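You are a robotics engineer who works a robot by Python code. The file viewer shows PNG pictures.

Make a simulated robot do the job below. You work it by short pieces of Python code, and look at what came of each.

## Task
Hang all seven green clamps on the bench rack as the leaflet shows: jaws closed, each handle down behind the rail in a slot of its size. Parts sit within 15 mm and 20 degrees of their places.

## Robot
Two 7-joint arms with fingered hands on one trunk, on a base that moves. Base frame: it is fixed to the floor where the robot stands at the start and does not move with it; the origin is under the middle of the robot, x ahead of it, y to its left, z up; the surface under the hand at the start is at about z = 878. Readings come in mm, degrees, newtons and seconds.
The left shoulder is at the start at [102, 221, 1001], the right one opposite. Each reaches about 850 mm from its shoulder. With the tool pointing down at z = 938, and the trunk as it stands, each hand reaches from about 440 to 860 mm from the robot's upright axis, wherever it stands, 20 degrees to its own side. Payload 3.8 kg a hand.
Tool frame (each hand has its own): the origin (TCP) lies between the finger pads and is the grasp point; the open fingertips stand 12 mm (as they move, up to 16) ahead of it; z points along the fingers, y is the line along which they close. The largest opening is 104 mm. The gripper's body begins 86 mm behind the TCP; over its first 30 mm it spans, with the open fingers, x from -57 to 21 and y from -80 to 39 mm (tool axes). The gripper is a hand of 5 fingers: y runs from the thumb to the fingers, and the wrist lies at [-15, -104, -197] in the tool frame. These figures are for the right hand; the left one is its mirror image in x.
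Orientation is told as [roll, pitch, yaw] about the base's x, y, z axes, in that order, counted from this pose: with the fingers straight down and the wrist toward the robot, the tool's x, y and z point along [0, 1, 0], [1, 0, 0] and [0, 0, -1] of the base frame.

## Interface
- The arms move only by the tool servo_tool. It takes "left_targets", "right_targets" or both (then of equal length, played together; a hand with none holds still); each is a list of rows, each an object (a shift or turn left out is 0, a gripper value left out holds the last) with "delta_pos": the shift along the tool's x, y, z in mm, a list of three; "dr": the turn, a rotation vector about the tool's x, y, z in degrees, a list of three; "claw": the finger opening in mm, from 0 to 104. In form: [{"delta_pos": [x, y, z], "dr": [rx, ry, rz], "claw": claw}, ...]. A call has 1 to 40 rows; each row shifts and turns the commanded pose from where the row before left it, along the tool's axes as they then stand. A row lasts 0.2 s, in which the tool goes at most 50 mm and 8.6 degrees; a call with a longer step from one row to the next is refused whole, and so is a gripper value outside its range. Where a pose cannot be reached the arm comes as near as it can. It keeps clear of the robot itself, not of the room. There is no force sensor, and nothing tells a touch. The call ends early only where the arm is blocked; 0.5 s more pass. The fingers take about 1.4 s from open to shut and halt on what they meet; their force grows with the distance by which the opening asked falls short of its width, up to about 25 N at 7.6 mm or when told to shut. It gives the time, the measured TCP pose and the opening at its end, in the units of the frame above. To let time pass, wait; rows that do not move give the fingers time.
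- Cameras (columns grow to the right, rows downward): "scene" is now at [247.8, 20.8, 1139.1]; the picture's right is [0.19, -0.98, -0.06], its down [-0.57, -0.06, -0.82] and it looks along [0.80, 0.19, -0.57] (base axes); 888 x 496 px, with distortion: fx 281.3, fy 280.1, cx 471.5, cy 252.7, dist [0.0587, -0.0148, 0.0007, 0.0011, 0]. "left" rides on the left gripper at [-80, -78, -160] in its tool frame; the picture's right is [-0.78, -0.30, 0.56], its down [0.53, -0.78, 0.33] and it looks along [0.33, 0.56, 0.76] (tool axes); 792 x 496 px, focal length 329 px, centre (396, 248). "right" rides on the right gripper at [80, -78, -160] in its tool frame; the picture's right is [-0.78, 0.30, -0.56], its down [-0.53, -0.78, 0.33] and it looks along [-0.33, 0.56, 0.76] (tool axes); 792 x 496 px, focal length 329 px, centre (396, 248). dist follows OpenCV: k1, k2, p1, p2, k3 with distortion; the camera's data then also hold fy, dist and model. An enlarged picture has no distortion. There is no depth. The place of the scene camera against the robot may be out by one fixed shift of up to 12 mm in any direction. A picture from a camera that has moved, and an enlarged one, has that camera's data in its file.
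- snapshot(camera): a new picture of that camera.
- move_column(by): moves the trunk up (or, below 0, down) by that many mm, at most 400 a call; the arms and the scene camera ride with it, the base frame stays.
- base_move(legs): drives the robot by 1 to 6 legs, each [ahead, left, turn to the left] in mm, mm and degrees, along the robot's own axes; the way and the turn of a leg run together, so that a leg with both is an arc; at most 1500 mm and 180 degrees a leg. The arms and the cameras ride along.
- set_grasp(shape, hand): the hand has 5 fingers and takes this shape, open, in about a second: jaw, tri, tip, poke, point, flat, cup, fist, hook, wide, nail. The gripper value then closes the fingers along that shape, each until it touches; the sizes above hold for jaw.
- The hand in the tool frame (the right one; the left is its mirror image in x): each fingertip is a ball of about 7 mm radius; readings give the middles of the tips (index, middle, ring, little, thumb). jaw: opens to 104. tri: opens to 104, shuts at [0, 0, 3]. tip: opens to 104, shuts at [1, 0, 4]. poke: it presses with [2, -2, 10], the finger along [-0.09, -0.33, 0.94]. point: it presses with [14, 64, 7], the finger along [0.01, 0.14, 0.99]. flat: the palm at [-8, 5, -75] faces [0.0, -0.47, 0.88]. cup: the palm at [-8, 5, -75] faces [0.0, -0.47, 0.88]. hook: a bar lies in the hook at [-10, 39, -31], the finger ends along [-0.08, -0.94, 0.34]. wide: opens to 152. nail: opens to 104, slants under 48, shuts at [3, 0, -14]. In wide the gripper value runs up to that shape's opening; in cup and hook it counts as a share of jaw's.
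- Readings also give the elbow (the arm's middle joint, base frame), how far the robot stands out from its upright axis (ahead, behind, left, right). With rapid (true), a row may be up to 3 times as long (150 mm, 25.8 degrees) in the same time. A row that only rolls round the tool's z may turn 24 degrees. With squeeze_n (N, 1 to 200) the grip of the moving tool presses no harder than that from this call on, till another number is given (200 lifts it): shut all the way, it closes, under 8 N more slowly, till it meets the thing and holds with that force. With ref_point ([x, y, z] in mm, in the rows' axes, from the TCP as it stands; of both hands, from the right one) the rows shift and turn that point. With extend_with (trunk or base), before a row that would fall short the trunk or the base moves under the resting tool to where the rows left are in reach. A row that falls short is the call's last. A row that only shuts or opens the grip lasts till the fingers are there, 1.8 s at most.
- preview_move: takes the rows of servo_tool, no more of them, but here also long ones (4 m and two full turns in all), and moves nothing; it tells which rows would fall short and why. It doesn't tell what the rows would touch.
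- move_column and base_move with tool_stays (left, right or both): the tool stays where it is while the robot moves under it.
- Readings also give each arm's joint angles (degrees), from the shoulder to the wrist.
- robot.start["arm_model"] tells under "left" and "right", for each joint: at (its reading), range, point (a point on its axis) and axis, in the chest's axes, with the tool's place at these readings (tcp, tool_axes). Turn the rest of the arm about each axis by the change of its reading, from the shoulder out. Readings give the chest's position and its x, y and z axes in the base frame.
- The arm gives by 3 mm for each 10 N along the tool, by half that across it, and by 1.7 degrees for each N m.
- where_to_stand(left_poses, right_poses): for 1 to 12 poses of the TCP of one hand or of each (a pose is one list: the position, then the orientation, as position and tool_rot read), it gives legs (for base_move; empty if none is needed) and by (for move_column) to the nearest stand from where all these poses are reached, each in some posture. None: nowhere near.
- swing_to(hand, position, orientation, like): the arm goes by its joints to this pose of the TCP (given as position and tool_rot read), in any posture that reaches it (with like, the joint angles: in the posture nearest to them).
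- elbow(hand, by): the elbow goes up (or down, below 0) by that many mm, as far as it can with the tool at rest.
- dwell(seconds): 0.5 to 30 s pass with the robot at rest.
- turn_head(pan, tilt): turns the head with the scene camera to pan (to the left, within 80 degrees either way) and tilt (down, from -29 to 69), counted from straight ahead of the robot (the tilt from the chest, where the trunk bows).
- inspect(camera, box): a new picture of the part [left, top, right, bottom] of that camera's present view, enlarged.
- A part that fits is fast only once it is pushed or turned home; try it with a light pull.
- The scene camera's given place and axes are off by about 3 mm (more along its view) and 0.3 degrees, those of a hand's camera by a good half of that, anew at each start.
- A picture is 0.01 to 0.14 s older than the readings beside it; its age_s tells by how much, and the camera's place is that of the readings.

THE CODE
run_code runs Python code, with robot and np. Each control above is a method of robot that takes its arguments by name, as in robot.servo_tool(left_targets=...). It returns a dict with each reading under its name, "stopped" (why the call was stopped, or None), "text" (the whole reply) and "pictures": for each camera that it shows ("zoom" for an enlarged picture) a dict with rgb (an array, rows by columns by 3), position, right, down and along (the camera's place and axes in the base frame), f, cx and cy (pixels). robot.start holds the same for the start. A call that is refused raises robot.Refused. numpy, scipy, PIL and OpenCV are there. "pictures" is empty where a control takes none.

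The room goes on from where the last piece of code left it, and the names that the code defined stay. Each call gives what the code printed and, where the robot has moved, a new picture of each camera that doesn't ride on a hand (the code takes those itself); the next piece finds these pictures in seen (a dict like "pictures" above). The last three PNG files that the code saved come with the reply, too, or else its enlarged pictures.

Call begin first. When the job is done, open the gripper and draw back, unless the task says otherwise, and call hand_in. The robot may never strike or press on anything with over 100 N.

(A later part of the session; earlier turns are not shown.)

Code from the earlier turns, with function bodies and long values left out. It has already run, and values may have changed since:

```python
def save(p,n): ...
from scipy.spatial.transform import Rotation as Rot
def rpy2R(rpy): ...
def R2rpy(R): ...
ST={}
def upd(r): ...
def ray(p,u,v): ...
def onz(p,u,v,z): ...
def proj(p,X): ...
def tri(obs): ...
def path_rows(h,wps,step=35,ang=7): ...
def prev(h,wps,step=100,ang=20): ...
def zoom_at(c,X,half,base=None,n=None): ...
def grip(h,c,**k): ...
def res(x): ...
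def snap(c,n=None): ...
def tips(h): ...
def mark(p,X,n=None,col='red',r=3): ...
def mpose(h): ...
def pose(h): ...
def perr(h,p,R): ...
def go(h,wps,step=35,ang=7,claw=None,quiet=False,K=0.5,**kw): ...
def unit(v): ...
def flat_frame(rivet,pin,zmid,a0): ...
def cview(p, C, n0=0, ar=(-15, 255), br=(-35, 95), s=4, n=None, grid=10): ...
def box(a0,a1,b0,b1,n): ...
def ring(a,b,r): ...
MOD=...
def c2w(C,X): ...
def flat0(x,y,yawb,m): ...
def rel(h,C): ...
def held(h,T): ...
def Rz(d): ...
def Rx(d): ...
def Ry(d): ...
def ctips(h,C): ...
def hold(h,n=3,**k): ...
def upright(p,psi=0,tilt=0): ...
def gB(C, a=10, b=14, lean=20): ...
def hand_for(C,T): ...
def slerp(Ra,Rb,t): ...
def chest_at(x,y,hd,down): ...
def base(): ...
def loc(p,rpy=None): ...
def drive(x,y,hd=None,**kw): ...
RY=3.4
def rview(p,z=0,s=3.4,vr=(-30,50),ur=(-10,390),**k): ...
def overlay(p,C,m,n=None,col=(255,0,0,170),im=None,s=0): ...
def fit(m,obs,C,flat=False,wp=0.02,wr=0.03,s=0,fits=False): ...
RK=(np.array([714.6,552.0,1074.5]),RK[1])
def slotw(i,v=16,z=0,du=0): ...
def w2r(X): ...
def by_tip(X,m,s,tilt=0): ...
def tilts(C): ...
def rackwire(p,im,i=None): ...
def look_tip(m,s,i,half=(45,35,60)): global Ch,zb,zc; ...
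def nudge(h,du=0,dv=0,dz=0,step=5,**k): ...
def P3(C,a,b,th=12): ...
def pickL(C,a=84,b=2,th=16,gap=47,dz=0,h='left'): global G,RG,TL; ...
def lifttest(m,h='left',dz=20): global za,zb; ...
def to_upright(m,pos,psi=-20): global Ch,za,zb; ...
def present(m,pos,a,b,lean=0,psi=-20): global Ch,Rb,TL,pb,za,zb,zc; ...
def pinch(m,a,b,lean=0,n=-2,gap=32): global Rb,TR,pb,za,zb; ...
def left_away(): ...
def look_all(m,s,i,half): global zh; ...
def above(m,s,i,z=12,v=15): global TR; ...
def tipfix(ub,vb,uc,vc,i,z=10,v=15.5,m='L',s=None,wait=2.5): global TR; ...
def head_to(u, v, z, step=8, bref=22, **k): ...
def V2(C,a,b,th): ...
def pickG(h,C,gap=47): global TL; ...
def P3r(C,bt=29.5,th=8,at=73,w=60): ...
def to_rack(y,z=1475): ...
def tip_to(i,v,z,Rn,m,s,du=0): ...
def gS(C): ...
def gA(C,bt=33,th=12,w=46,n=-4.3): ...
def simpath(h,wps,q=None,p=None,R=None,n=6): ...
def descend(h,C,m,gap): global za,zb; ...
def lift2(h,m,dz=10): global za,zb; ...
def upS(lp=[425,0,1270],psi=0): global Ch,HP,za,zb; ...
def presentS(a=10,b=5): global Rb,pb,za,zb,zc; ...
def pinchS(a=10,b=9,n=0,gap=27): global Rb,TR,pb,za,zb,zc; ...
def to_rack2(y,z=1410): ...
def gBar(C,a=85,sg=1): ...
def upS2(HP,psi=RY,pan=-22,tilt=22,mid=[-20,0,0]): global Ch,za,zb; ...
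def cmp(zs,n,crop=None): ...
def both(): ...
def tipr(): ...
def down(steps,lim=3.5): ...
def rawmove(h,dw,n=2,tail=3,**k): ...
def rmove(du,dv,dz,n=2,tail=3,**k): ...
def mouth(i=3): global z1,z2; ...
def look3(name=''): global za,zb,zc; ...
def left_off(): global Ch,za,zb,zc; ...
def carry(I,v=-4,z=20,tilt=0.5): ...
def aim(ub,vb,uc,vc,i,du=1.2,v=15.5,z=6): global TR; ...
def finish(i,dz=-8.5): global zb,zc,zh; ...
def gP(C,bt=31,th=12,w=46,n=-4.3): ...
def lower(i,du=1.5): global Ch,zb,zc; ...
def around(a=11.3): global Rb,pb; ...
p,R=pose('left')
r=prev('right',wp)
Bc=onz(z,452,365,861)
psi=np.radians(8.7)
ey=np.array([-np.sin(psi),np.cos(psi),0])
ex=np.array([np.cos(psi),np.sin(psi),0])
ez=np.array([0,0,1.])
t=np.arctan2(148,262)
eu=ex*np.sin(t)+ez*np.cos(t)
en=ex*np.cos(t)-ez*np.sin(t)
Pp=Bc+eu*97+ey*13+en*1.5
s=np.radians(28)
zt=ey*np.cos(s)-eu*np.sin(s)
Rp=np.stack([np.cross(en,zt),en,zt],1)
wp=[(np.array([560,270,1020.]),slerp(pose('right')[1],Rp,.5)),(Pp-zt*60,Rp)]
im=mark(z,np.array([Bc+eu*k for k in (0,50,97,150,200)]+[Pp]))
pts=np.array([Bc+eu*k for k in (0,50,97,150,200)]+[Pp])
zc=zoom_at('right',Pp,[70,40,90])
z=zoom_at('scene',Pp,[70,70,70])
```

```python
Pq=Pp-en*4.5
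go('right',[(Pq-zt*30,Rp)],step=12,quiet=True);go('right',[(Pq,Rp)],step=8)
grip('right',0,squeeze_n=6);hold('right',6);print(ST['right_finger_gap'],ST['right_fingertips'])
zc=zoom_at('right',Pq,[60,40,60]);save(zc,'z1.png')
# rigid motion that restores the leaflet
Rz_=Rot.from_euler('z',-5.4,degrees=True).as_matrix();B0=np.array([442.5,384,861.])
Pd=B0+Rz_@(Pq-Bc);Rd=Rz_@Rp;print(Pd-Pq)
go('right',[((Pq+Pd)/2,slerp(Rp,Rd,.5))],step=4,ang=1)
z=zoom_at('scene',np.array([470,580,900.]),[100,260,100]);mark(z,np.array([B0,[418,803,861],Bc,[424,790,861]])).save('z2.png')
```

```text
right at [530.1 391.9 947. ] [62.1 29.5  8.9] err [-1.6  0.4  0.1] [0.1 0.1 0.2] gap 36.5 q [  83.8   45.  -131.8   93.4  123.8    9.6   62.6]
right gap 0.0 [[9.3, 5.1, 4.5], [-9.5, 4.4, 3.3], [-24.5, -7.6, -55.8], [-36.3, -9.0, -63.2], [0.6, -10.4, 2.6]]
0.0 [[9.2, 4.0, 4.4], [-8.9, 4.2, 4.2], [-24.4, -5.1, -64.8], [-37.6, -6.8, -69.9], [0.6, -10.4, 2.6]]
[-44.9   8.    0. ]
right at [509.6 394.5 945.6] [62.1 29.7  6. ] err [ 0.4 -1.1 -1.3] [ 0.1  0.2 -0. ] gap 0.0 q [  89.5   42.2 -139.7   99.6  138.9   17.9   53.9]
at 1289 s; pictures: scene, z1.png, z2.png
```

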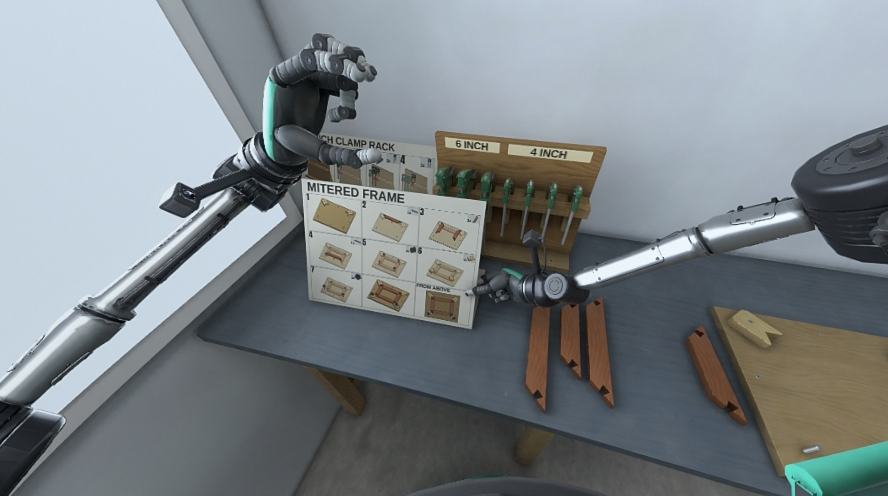

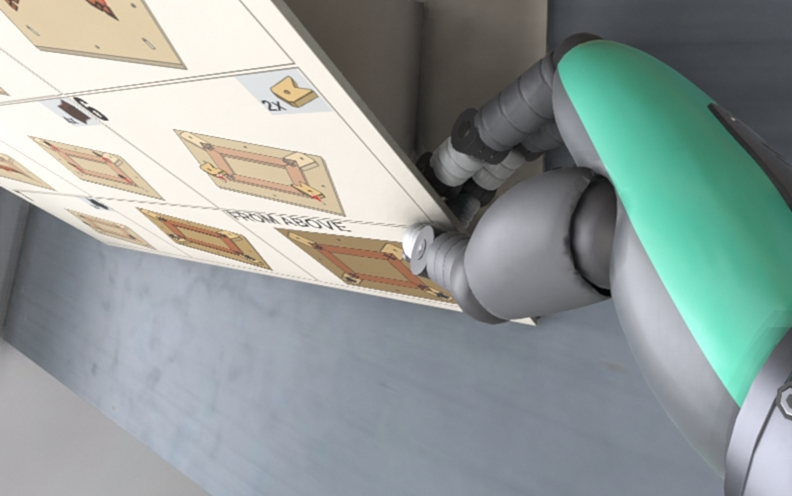

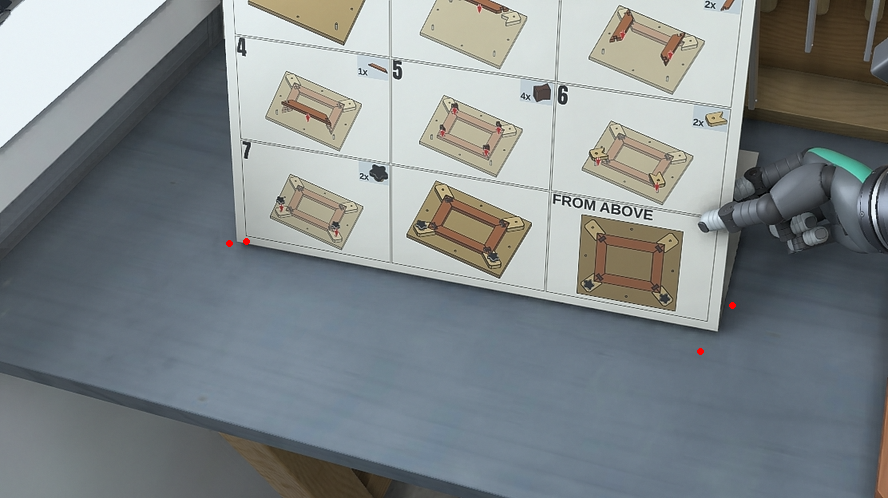

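```python
go('right',[(Pd+[0,1,0],Rd)],step=4,ang=1)
grip('right',36);hold('right',3)
go('right',[(Pd-Rd[:,2]*35,Rd)],step=8,quiet=True)
go('right',[(Pd-Rd[:,2]*90+[0,0,40],Rd)],step=20)
z=zoom_at('scene',np.array([470,580,900.]),[100,260,100]);mark(z,np.array([B0,[418,803,861]])).save('z2.png')
```

```text
right at [488.8 400.2 947.3] [61.8 29.7  3.2] err [ 2.  -0.4  0.4] [-0.2  0.2 -0. ] gap 0.0 q [  90.4   39.4 -142.2  103.8  148.2   25.2   48.4]
right gap 33.8 [[7.7, 25.0, 5.1], [-7.8, 24.5, 3.9], [-25.0, -6.7, -56.1], [-35.8, -8.0, -61.2], [-0.3, -26.1, 3.3]]
right at [ 511.7  319.9 1023.4] [61.8 29.6  3.2] err [-0.4 -1.5 -0.3] [-0.2  0.1 -0. ] gap 33.8 q [ 107.7   62.8 -147.8  117.3  160.4   11.9   26.2]
at 1296 s; pictures: scene, z2.png
```

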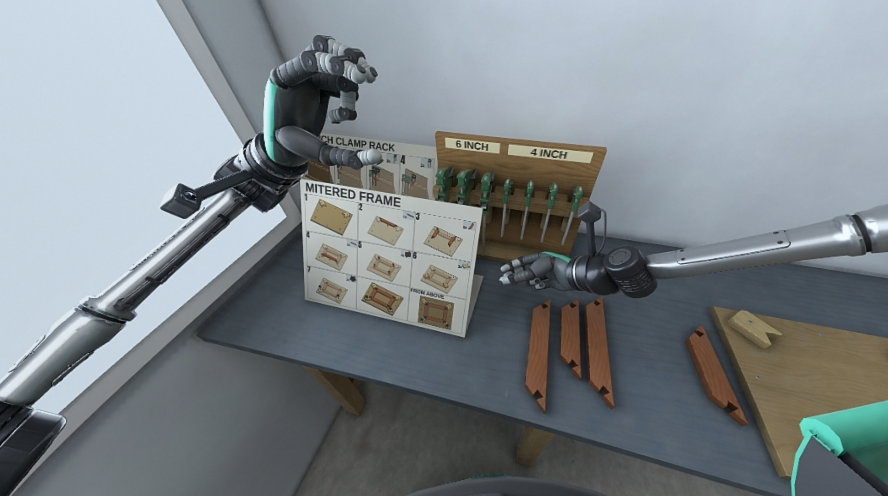

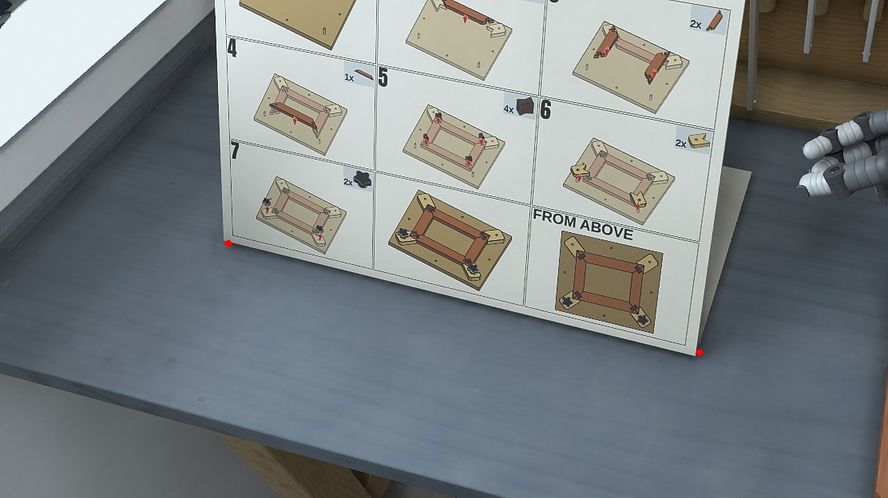

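```python
wp=[(np.array([560,290,1120.]),slerp(pose('right')[1],rpy2R([-25,0,85]),.5)),(np.array([610,290,1245.]),rpy2R([-25,0,85]))]
r=prev('right',wp,step=30,ang=7)
if 'every row' in r['text']: go('right',wp,step=28)
zc=zoom_at('right',slotw(1,-15,15),[70,60,90]);save(zc,'z1.png')
upd(robot.turn_head(pan=-10,tilt=32))
zb=zoom_at('scene',slotw(3,-20,-20),[60,190,110]);save(zb,'z2.png')
```

```text
right hand would fall short: row 1, 2, 3, 4, 5, 6, 7, 8, 9, 10 (row 1: joint 3, 5 at its end (1 is at the shoulder); short by 6.0 mm and 3.0 degrees; another posture of the arm reaches the last pose; with extend_with the robot looks for a place from which the rows are in reach)
right fingertips at the last pose, as now bent (base frame): [[606.0, 316.0, 1237.0], [620.0, 314.0, 1245.0], [608.0, 283.0, 1306.0], [615.0, 282.0, 1316.0], [608.0, 264.0, 1242.0]]
at 1297 s; pictures: scene, z1.png, z2.png
```

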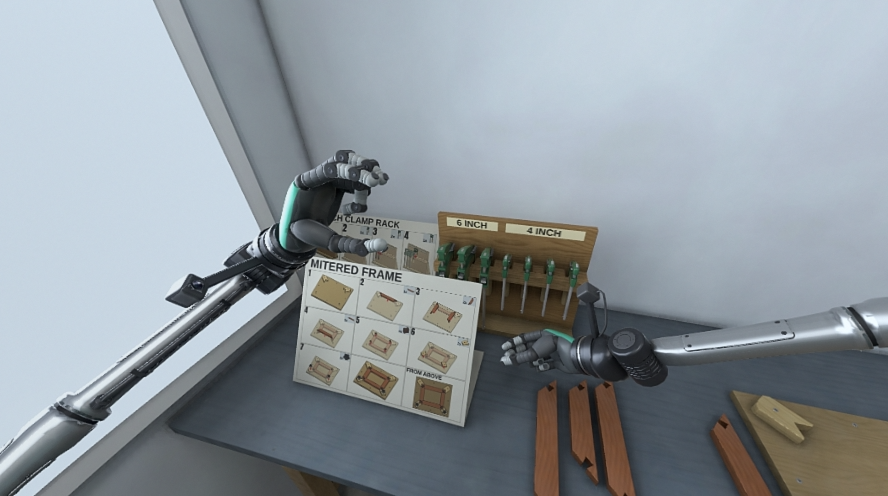

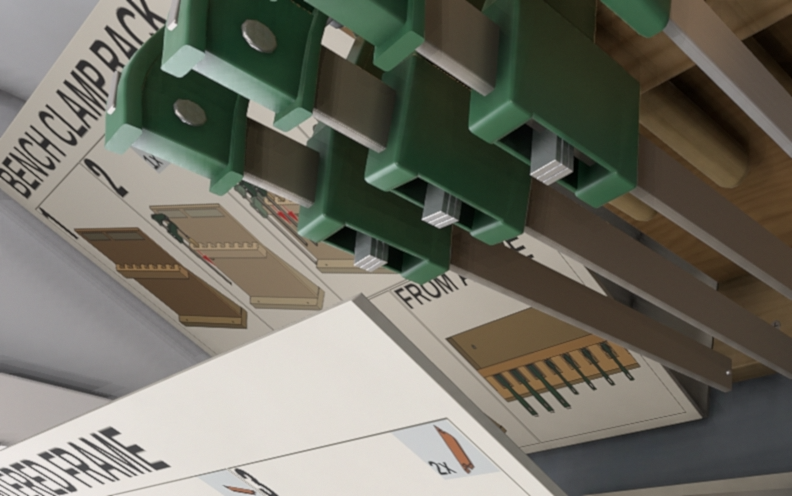

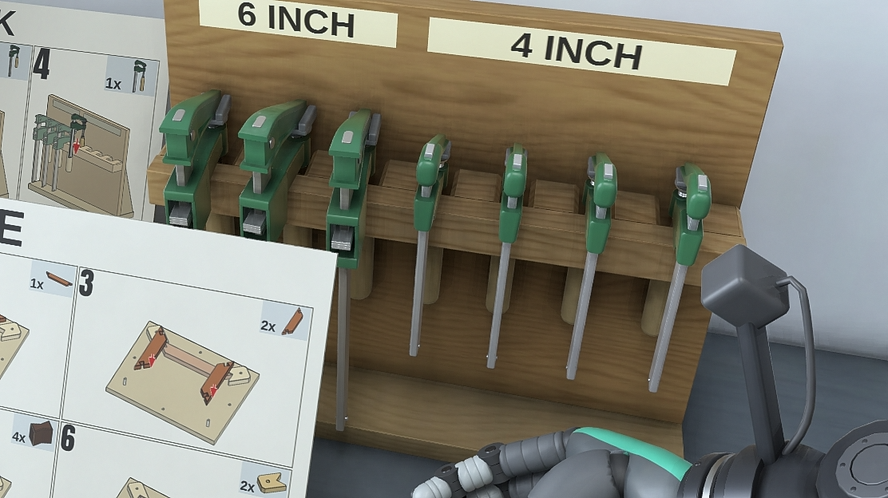

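```python
print(ST['right_elbow'])
p,R=pose('right')
opts={'a':[(np.array([570,290,1010.]),R),(np.array([570,260,1050.]),rpy2R([0,-35,90])),(np.array([610,290,1245.]),rpy2R([-25,0,85]))],
'b':[(np.array([570,290,1010.]),R),(np.array([580,260,1080.]),rpy2R([0,0,30])),(np.array([600,280,1200.]),rpy2R([0,0,70])),(np.array([610,290,1245.]),rpy2R([-25,0,85]))]}
for k,w in opts.items():
    print(k);simpath('right',w);r=robot.preview_move(right_targets=path_rows('right',w,35,8)[0][:40]);print(r['text'].split('\n')[0])
```

```text
[411.7, -102.0, 1365.4]
a
[  96.3   67.4 -134.8  104.7  158.4   -0.7   23. ] 1.0 elbow [ 401.4 -115.5 1338.3]
[ 34.6  72.  -55.7  94.8 155.9 -40.1 -96.7] 0.0 elbow [ 356.  -148.7 1260.9]
[ 78.4  63.9 -61.8 110.9  78.2 -66.4 -19.7] 0.0 elbow [ 412.8  -97.6 1327.4]
every row is in reach
b
[  96.3   67.4 -134.8  104.7  158.4   -0.7   23. ] 1.0 elbow [ 401.4 -115.5 1338.3]
[ 113.3   64.  -127.9  118.8   54.6  -50.    67.2] 0.2 elbow [ 406.8 -102.5 1386.6]
[ 117.8   63.9 -114.9  102.5  107.   -51.    -9.1] 0.0 elbow [ 403.3 -102.2 1404.6]
[ 123.6   64.6 -114.4  110.9   91.4  -49.1  -17.8] 0.0 elbow [ 395.9 -107.9 1417.2]
right hand would fall short: row 4, 5, 6, 7, 8, 9, 10, 11, 12 (row 4: joint 3, 5 at its end (1 is at the shoulder); short by 9.0 mm and 8.0 degrees; another posture of the arm reaches the last pose; with extend_with the robot looks for a place from which the rows are in reach)
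at 1297 s; pictures: scene
```

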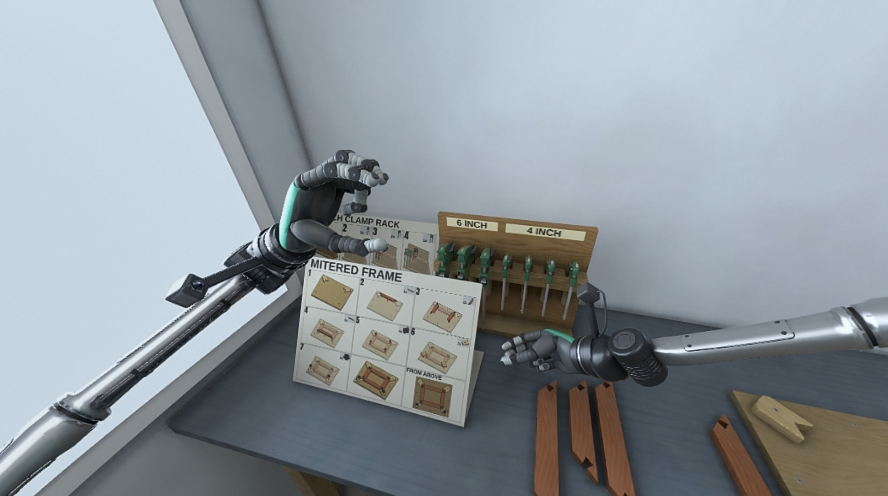

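```python
go('right',opts['a'],step=28,ang=7)
zc=zoom_at('right',slotw(1,-5,25),[60,60,70]);save(zc,'z1.png')
zh=zoom_at('right',slotw(2,5,30),[35,20,45]);save(zh,'z3.png')
zb=zoom_at('scene',slotw(1,-20,20),[50,80,60]);save(zb,'z2.png')
```

```text
right at [ 612.2  289.4 1244.6] [-25.2   0.   84.8] err [ 2.2 -0.6 -0.4] [-0.  -0.2 -0.2] gap 33.8 q [ 64.2  59.2 -45.1 111.2  72.4 -73.  -21.4]
at 1303 s; pictures: scene, z1.png, z3.png, z2.png
```

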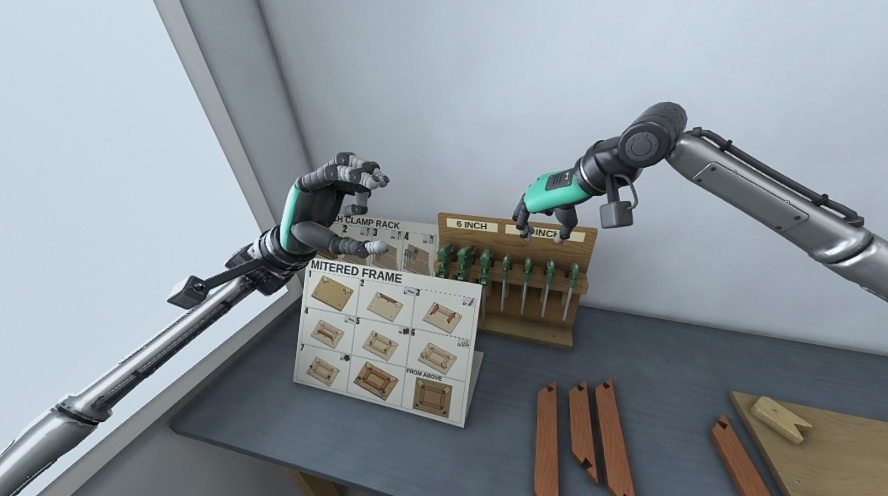

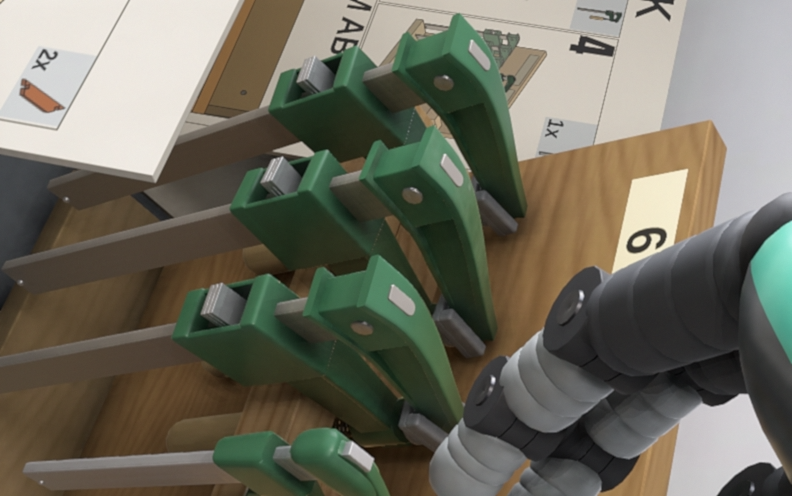

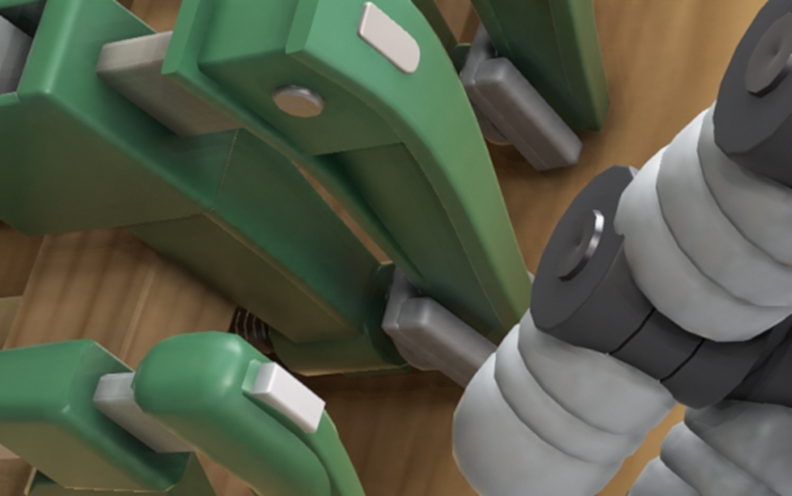

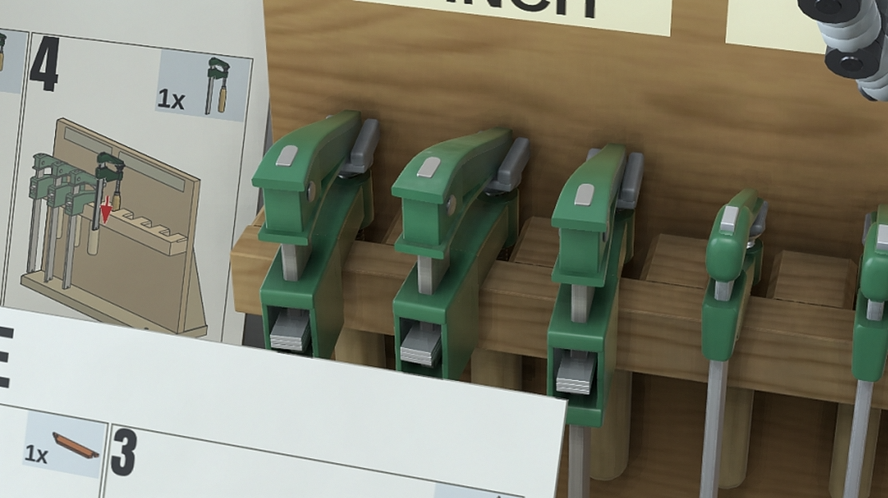

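```python
print(pose('right')); print(pose('left'))
```

```text
(array([ 611.1,  289.7, 1244.8]), array([[-0.9,  0.1,  0.4],
       [ 0.1,  1. , -0. ],
       [-0.4, -0. , -0.9]]))
(array([ 398.6,  471.9, 1351.9]), array([[ 1. ,  0.2,  0.1],
       [ 0.1,  0. , -1. ],
       [-0.2,  1. , -0. ]]))
at 1303 s; pictures: none, as the robot has not moved
```

```python
p=snap('scene','z0.png')
print(ST.get('right_fingertips'))
r=prev('right',[(np.array([590,260,1320.]),rpy2R([-25,0,85])),(np.array([520,150,1340.]),rpy2R([0,0,85]))])
```

```text
[[7.7, 25.0, 5.1], [-7.8, 24.5, 3.9], [-25.0, -6.7, -56.1], [-35.8, -8.0, -61.2], [-0.3, -26.1, 3.3]]
every row is in reach
right fingertips at the last pose, as now bent (base frame): [[513.0, 176.0, 1335.0], [529.0, 175.0, 1336.0], [543.0, 142.0, 1396.0], [554.0, 140.0, 1402.0], [516.0, 125.0, 1337.0]]
at 1303 s; pictures: scene, z0.png
```

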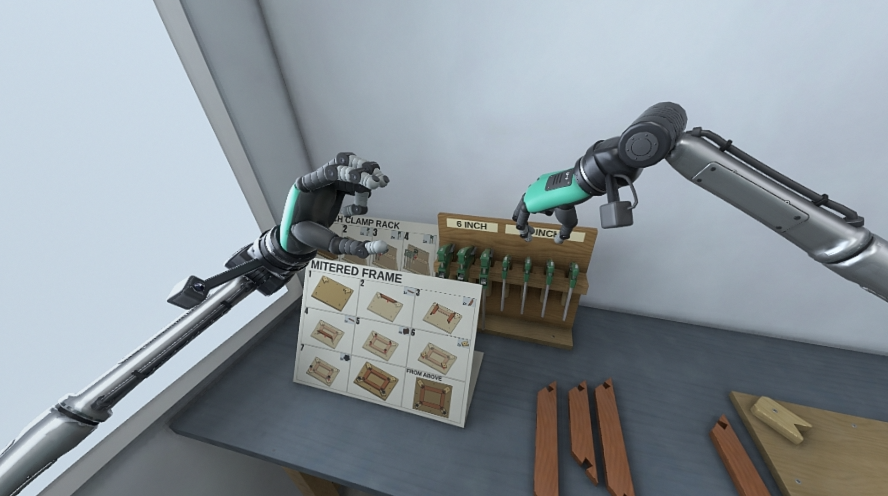

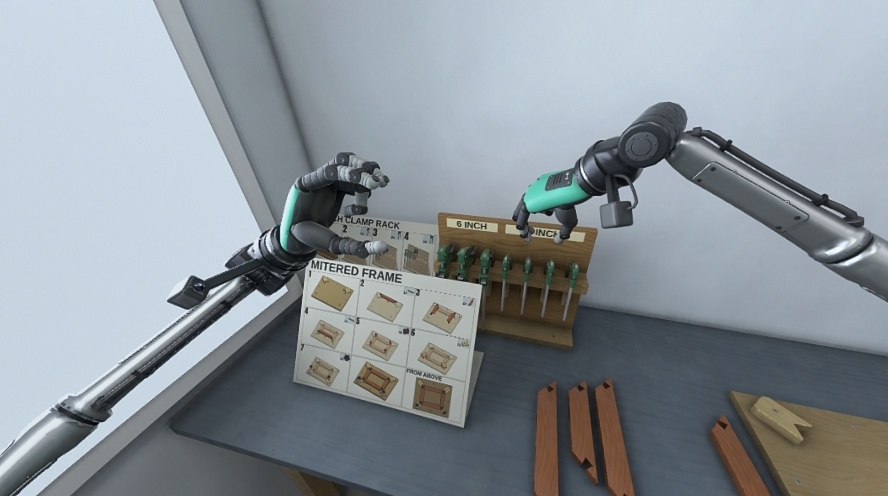

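```python
print(RK, RY)
print({m:MOD[m]['kp'] for m in MOD})
z=zoom_at('scene',slotw(1,-20,30),(70,100,70),n='z1.png')
pr=snap('right','z2.png')
print(proj(pr,np.array([slotw(1,-20,30)])))
pl=snap('left','z3.png')
print(proj(pl,np.array([slotw(1,-20,30)])))
```

```text
(array([ 714.6,  552. , 1074.5]), array([[ 1. , -0.1,  0. ],
       [ 0.1,  1. ,  0. ],
       [ 0. ,  0. ,  1. ]])) 3.4
{'L': {'rivet': (13, 0, -7.5), 'rivet2': (13, 0, 7.5), 'pin': (239.4, 0, -3.2), 'pin2': (239.4, 0, 3.2), 'bil': (86.3, 20, -9.3), 'biu': (46.6, 20, -9.3), 'bol': (86.3, -14, -9.3), 'bou': (46.6, -14, -9.3), 'bil2': (86.3, 20, 9.3), 'biu2': (46.6, 20, 9.3), 'bol2': (86.3, -14, 9.3), 'bou2': (46.6, -14, 9.3), 'tip': (187, 70.7, 0), 'fer': (107.5, 70.7, 0), 'beo': (243, -9, -2.5), 'bei': (243, 9, -2.5), 'beo2': (243, -9, 2.5), 'bei2': (243, 9, 2.5), 'pad': (41.3, 71.6, -10), 'pad2': (41.3, 71.6, 10), 'clutch': (66, -20, 0), 'swivel': (45, 70.7, 0), 'top': (-0.5, 0, 0), 'hto': (0, -12, -9.6), 'hto2': (0, -12, 9.6), 'hlo': (26, -12, -9.6), 'hlo2': (26, -12, 9.6)}, 'S': {'pin': (156, 0, -3), 'pin2': (156, 0, 3), 'beo': (159.5, -7.3, -2), 'bei': (159.5, 7.3, -2), 'beo2': (159.5, -7.3, 2), 'bto': (0, -5.5, -2), 'bti': (0, 5.5, -2), 'top': (0, 0, 0), 'bil': (51.5, 12, -6), 'biu': (30.7, 12.5, -6), 'bol': (51.5, -10.7, -5.5), 'bou': (30.7, -10.5, -5.5), 'bil2': (51.5, 12, 6), 'biu2': (30.7, 12.5, 6), 'bol2': (51.5, -10.7, 5.5), 'bou2': (30.7, -10.5, 5.5), 'armlow': (62.7, 14.7, -4.5), 'fer': (95.4, 57, 0), 'tip': (165, 57, 0), 'pad': (38.3, 58, -8), 'pad2': (38.3, 58, 8), 'swivel': (41, 57, 0), 'bem': (159.5, -7.3, 0), 'bolm': (52, -11.3, 0)}}
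[[367.7 206.6]]
[[112.9 783.8]]
at 1303 s; pictures: z1.png, z2.png, z3.png
```

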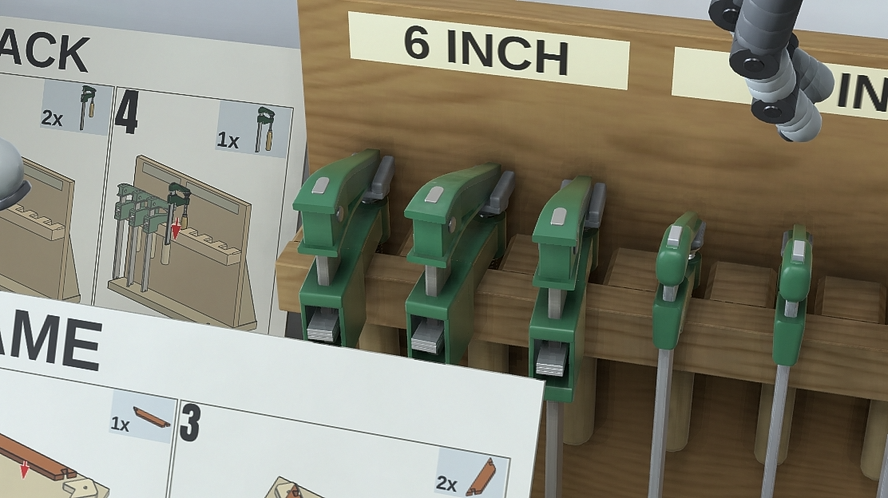

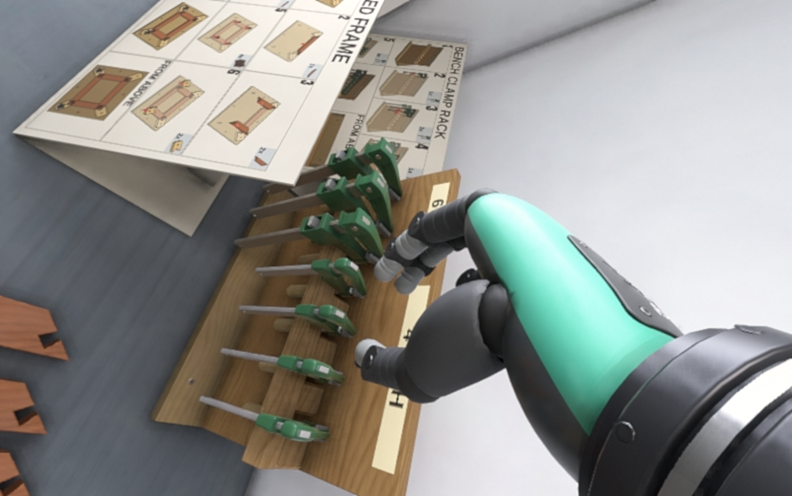

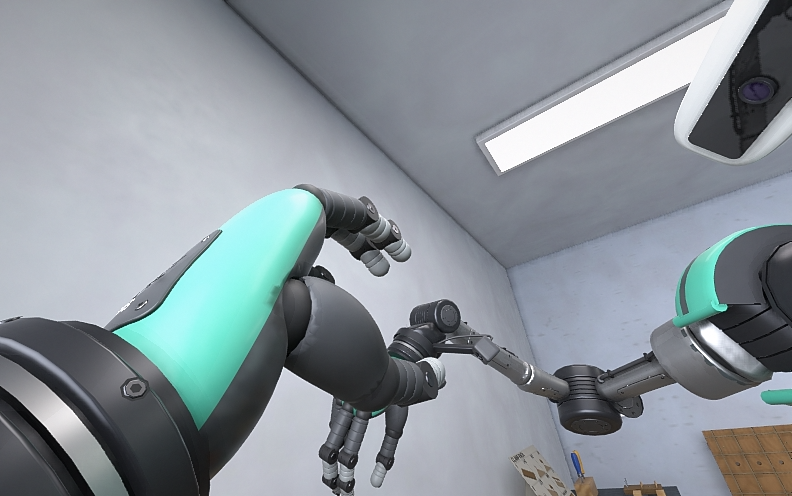

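```python
zs=z
zr=zoom_at('right',slotw(1,-30,0),(70,90,90),n='z2.png')
```

```text
at 1303 s; pictures: z2.png
```

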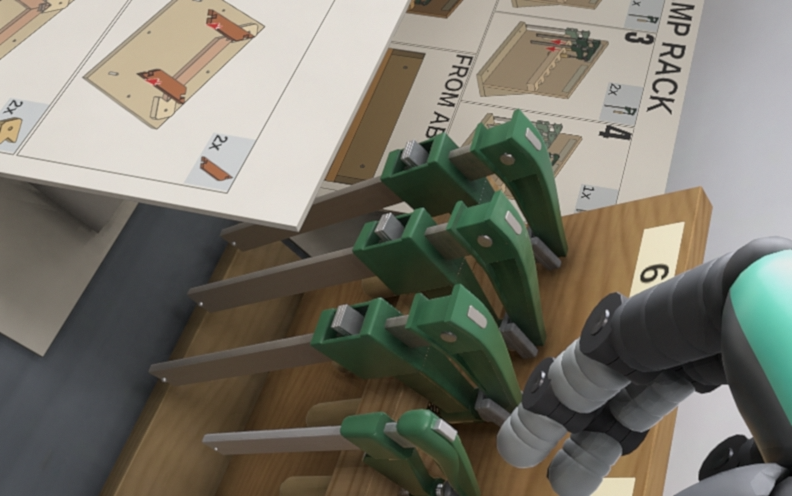

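```python
def tri2(obs):
    A=np.zeros((3,3));b=np.zeros(3)
    for p_,u_,v_ in obs:
        o,d=ray(p_,u_,v_);M=np.eye(3)-np.outer(d,d);A+=M;b+=M@o
    X=np.linalg.solve(A,b)
    return X,[np.linalg.norm((np.eye(3)-np.outer(ray(*q)[1],ray(*q)[1]))@(X-ray(*q)[0])) for q in obs]
tops=[((320,186),(534,139)),((434,195),(514,222)),((559,217),(478,316)),((675,236),(446,429))]
for i,(a,b) in enumerate(tops):
    X,res=tri2([(zs,*a),(zr,*b)]); r_=w2r(X); print(i,'top',r_,'du',r_[0]-(38.4+49.65*i),np.round(res,1),'yaw from slot centre',np.degrees(np.arctan2(r_[0]-(38.4+49.65*i),16-r_[1])))
pads=[((381,177),(546,252)),((500,194),(518,339)),((595,203),(491,408))]
for i,(a,b) in enumerate(pads):
    X,res=tri2([(zs,*a),(zr,*b)]); r_=w2r(X); print(i,'pad',r_,'du',r_[0]-(38.4+49.65*i),np.round(res,1))
cl=[((322,326),(414,155)),((427,340),(387,228)),((551,360),(346,320))]
for i,(a,b) in enumerate(cl):
    X,res=tri2([(zs,*a),(zr,*b)]); r_=w2r(X); print(i,'clutch',r_,'du',r_[0]-(38.4+49.65*i),np.round(res,1))
```

```text
0 top [ 37.6 -56.9  71. ] du -0.8156827787198964 [0.5 0.5] yaw from slot centre -0.6406928936865351
1 top [ 86.7 -53.9  72. ] du -1.3847320737986593 [0.4 0.4] yaw from slot centre -1.1352469872982345
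2 top [140.5 -57.1  71.5] du 2.766569568768091 [0.5 0.5] yaw from slot centre 2.166095142777795
3 top [186.9 -44.6  61.4] du -0.42612306557816737 [0.4 0.4] yaw from slot centre -0.4029162159519299
0 pad [39.7 18.  32.3] du 1.337613315938178 [1.2 1.2]
1 pad [97.7 19.1 30. ] du 9.620396912539206 [0.5 0.5]
2 pad [144.9  10.   35.6] du 7.215491054941822 [1.4 1.4]
0 clutch [ 38.7 -68.4   5.1] du 0.31706375549495647 [0.2 0.2]
1 clutch [ 86.2 -67.5   5.6] du -1.812019759259016 [0.1 0.1]
2 clutch [141.6 -69.6   6.3] du 3.929540123230737 [0.4 0.4]
at 1303 s; pictures: none, as the robot has not moved
```

```python
r=go('right',[(np.array([590,260,1320.]),rpy2R([-25,0,85])),(np.array([520,150,1340.]),rpy2R([0,0,85]))],step=25)
grip('right',100,squeeze_n=200); grip('left',100)
r=upd(robot.dwell(seconds=5))
z=zoom_at('scene',slotw(3,-20,-20),(80,200,130),n='z1.png')
```

```text
right at [ 518.3  151.7 1341.5] [ 0.1  0.1 84.9] err [-1.7  1.7  1.5] [-0.1  0.1 -0.1] gap 33.8 q [ 67.5  78.7 -30.7 109.2 114.7 -92.2 -21.2]
right gap 98.1 [[8.0, 56.0, 4.0], [-9.0, 57.0, 4.4], [-25.0, -6.7, -56.1], [-35.8, -8.0, -61.2], [0.0, -58.3, 1.9]]
left gap 95.5 [[-9.0, 57.0, 3.0], [9.0, 56.4, 4.3], [25.3, -6.5, -55.0], [36.5, -8.2, -61.8], [0.0, -57.7, 2.2]]
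at 1318 s; pictures: scene, z1.png
```

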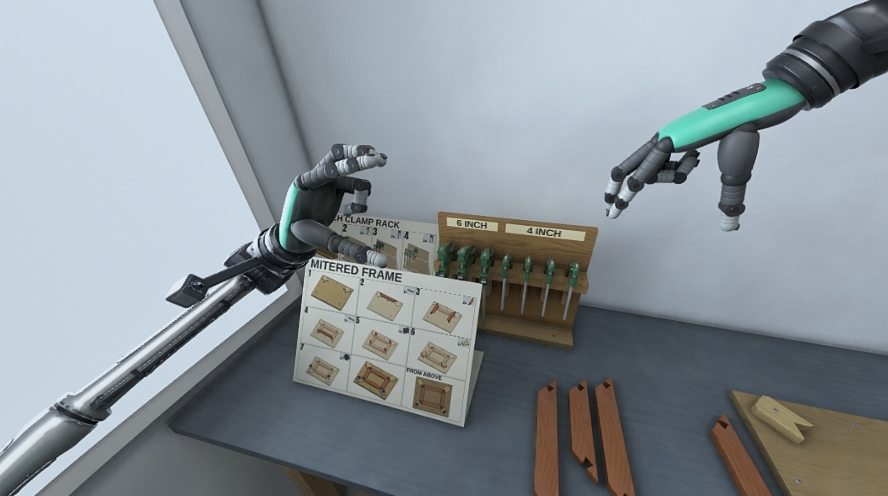

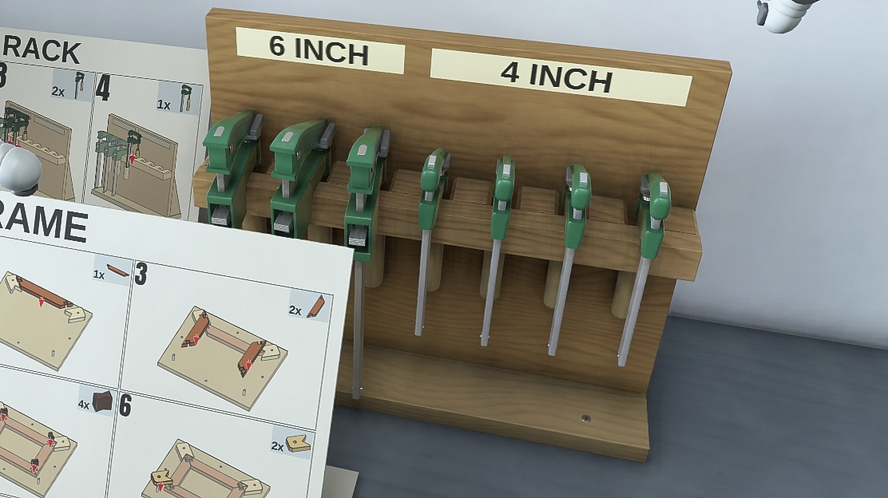

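Request:
hand_in()

```text
Handed in.
```

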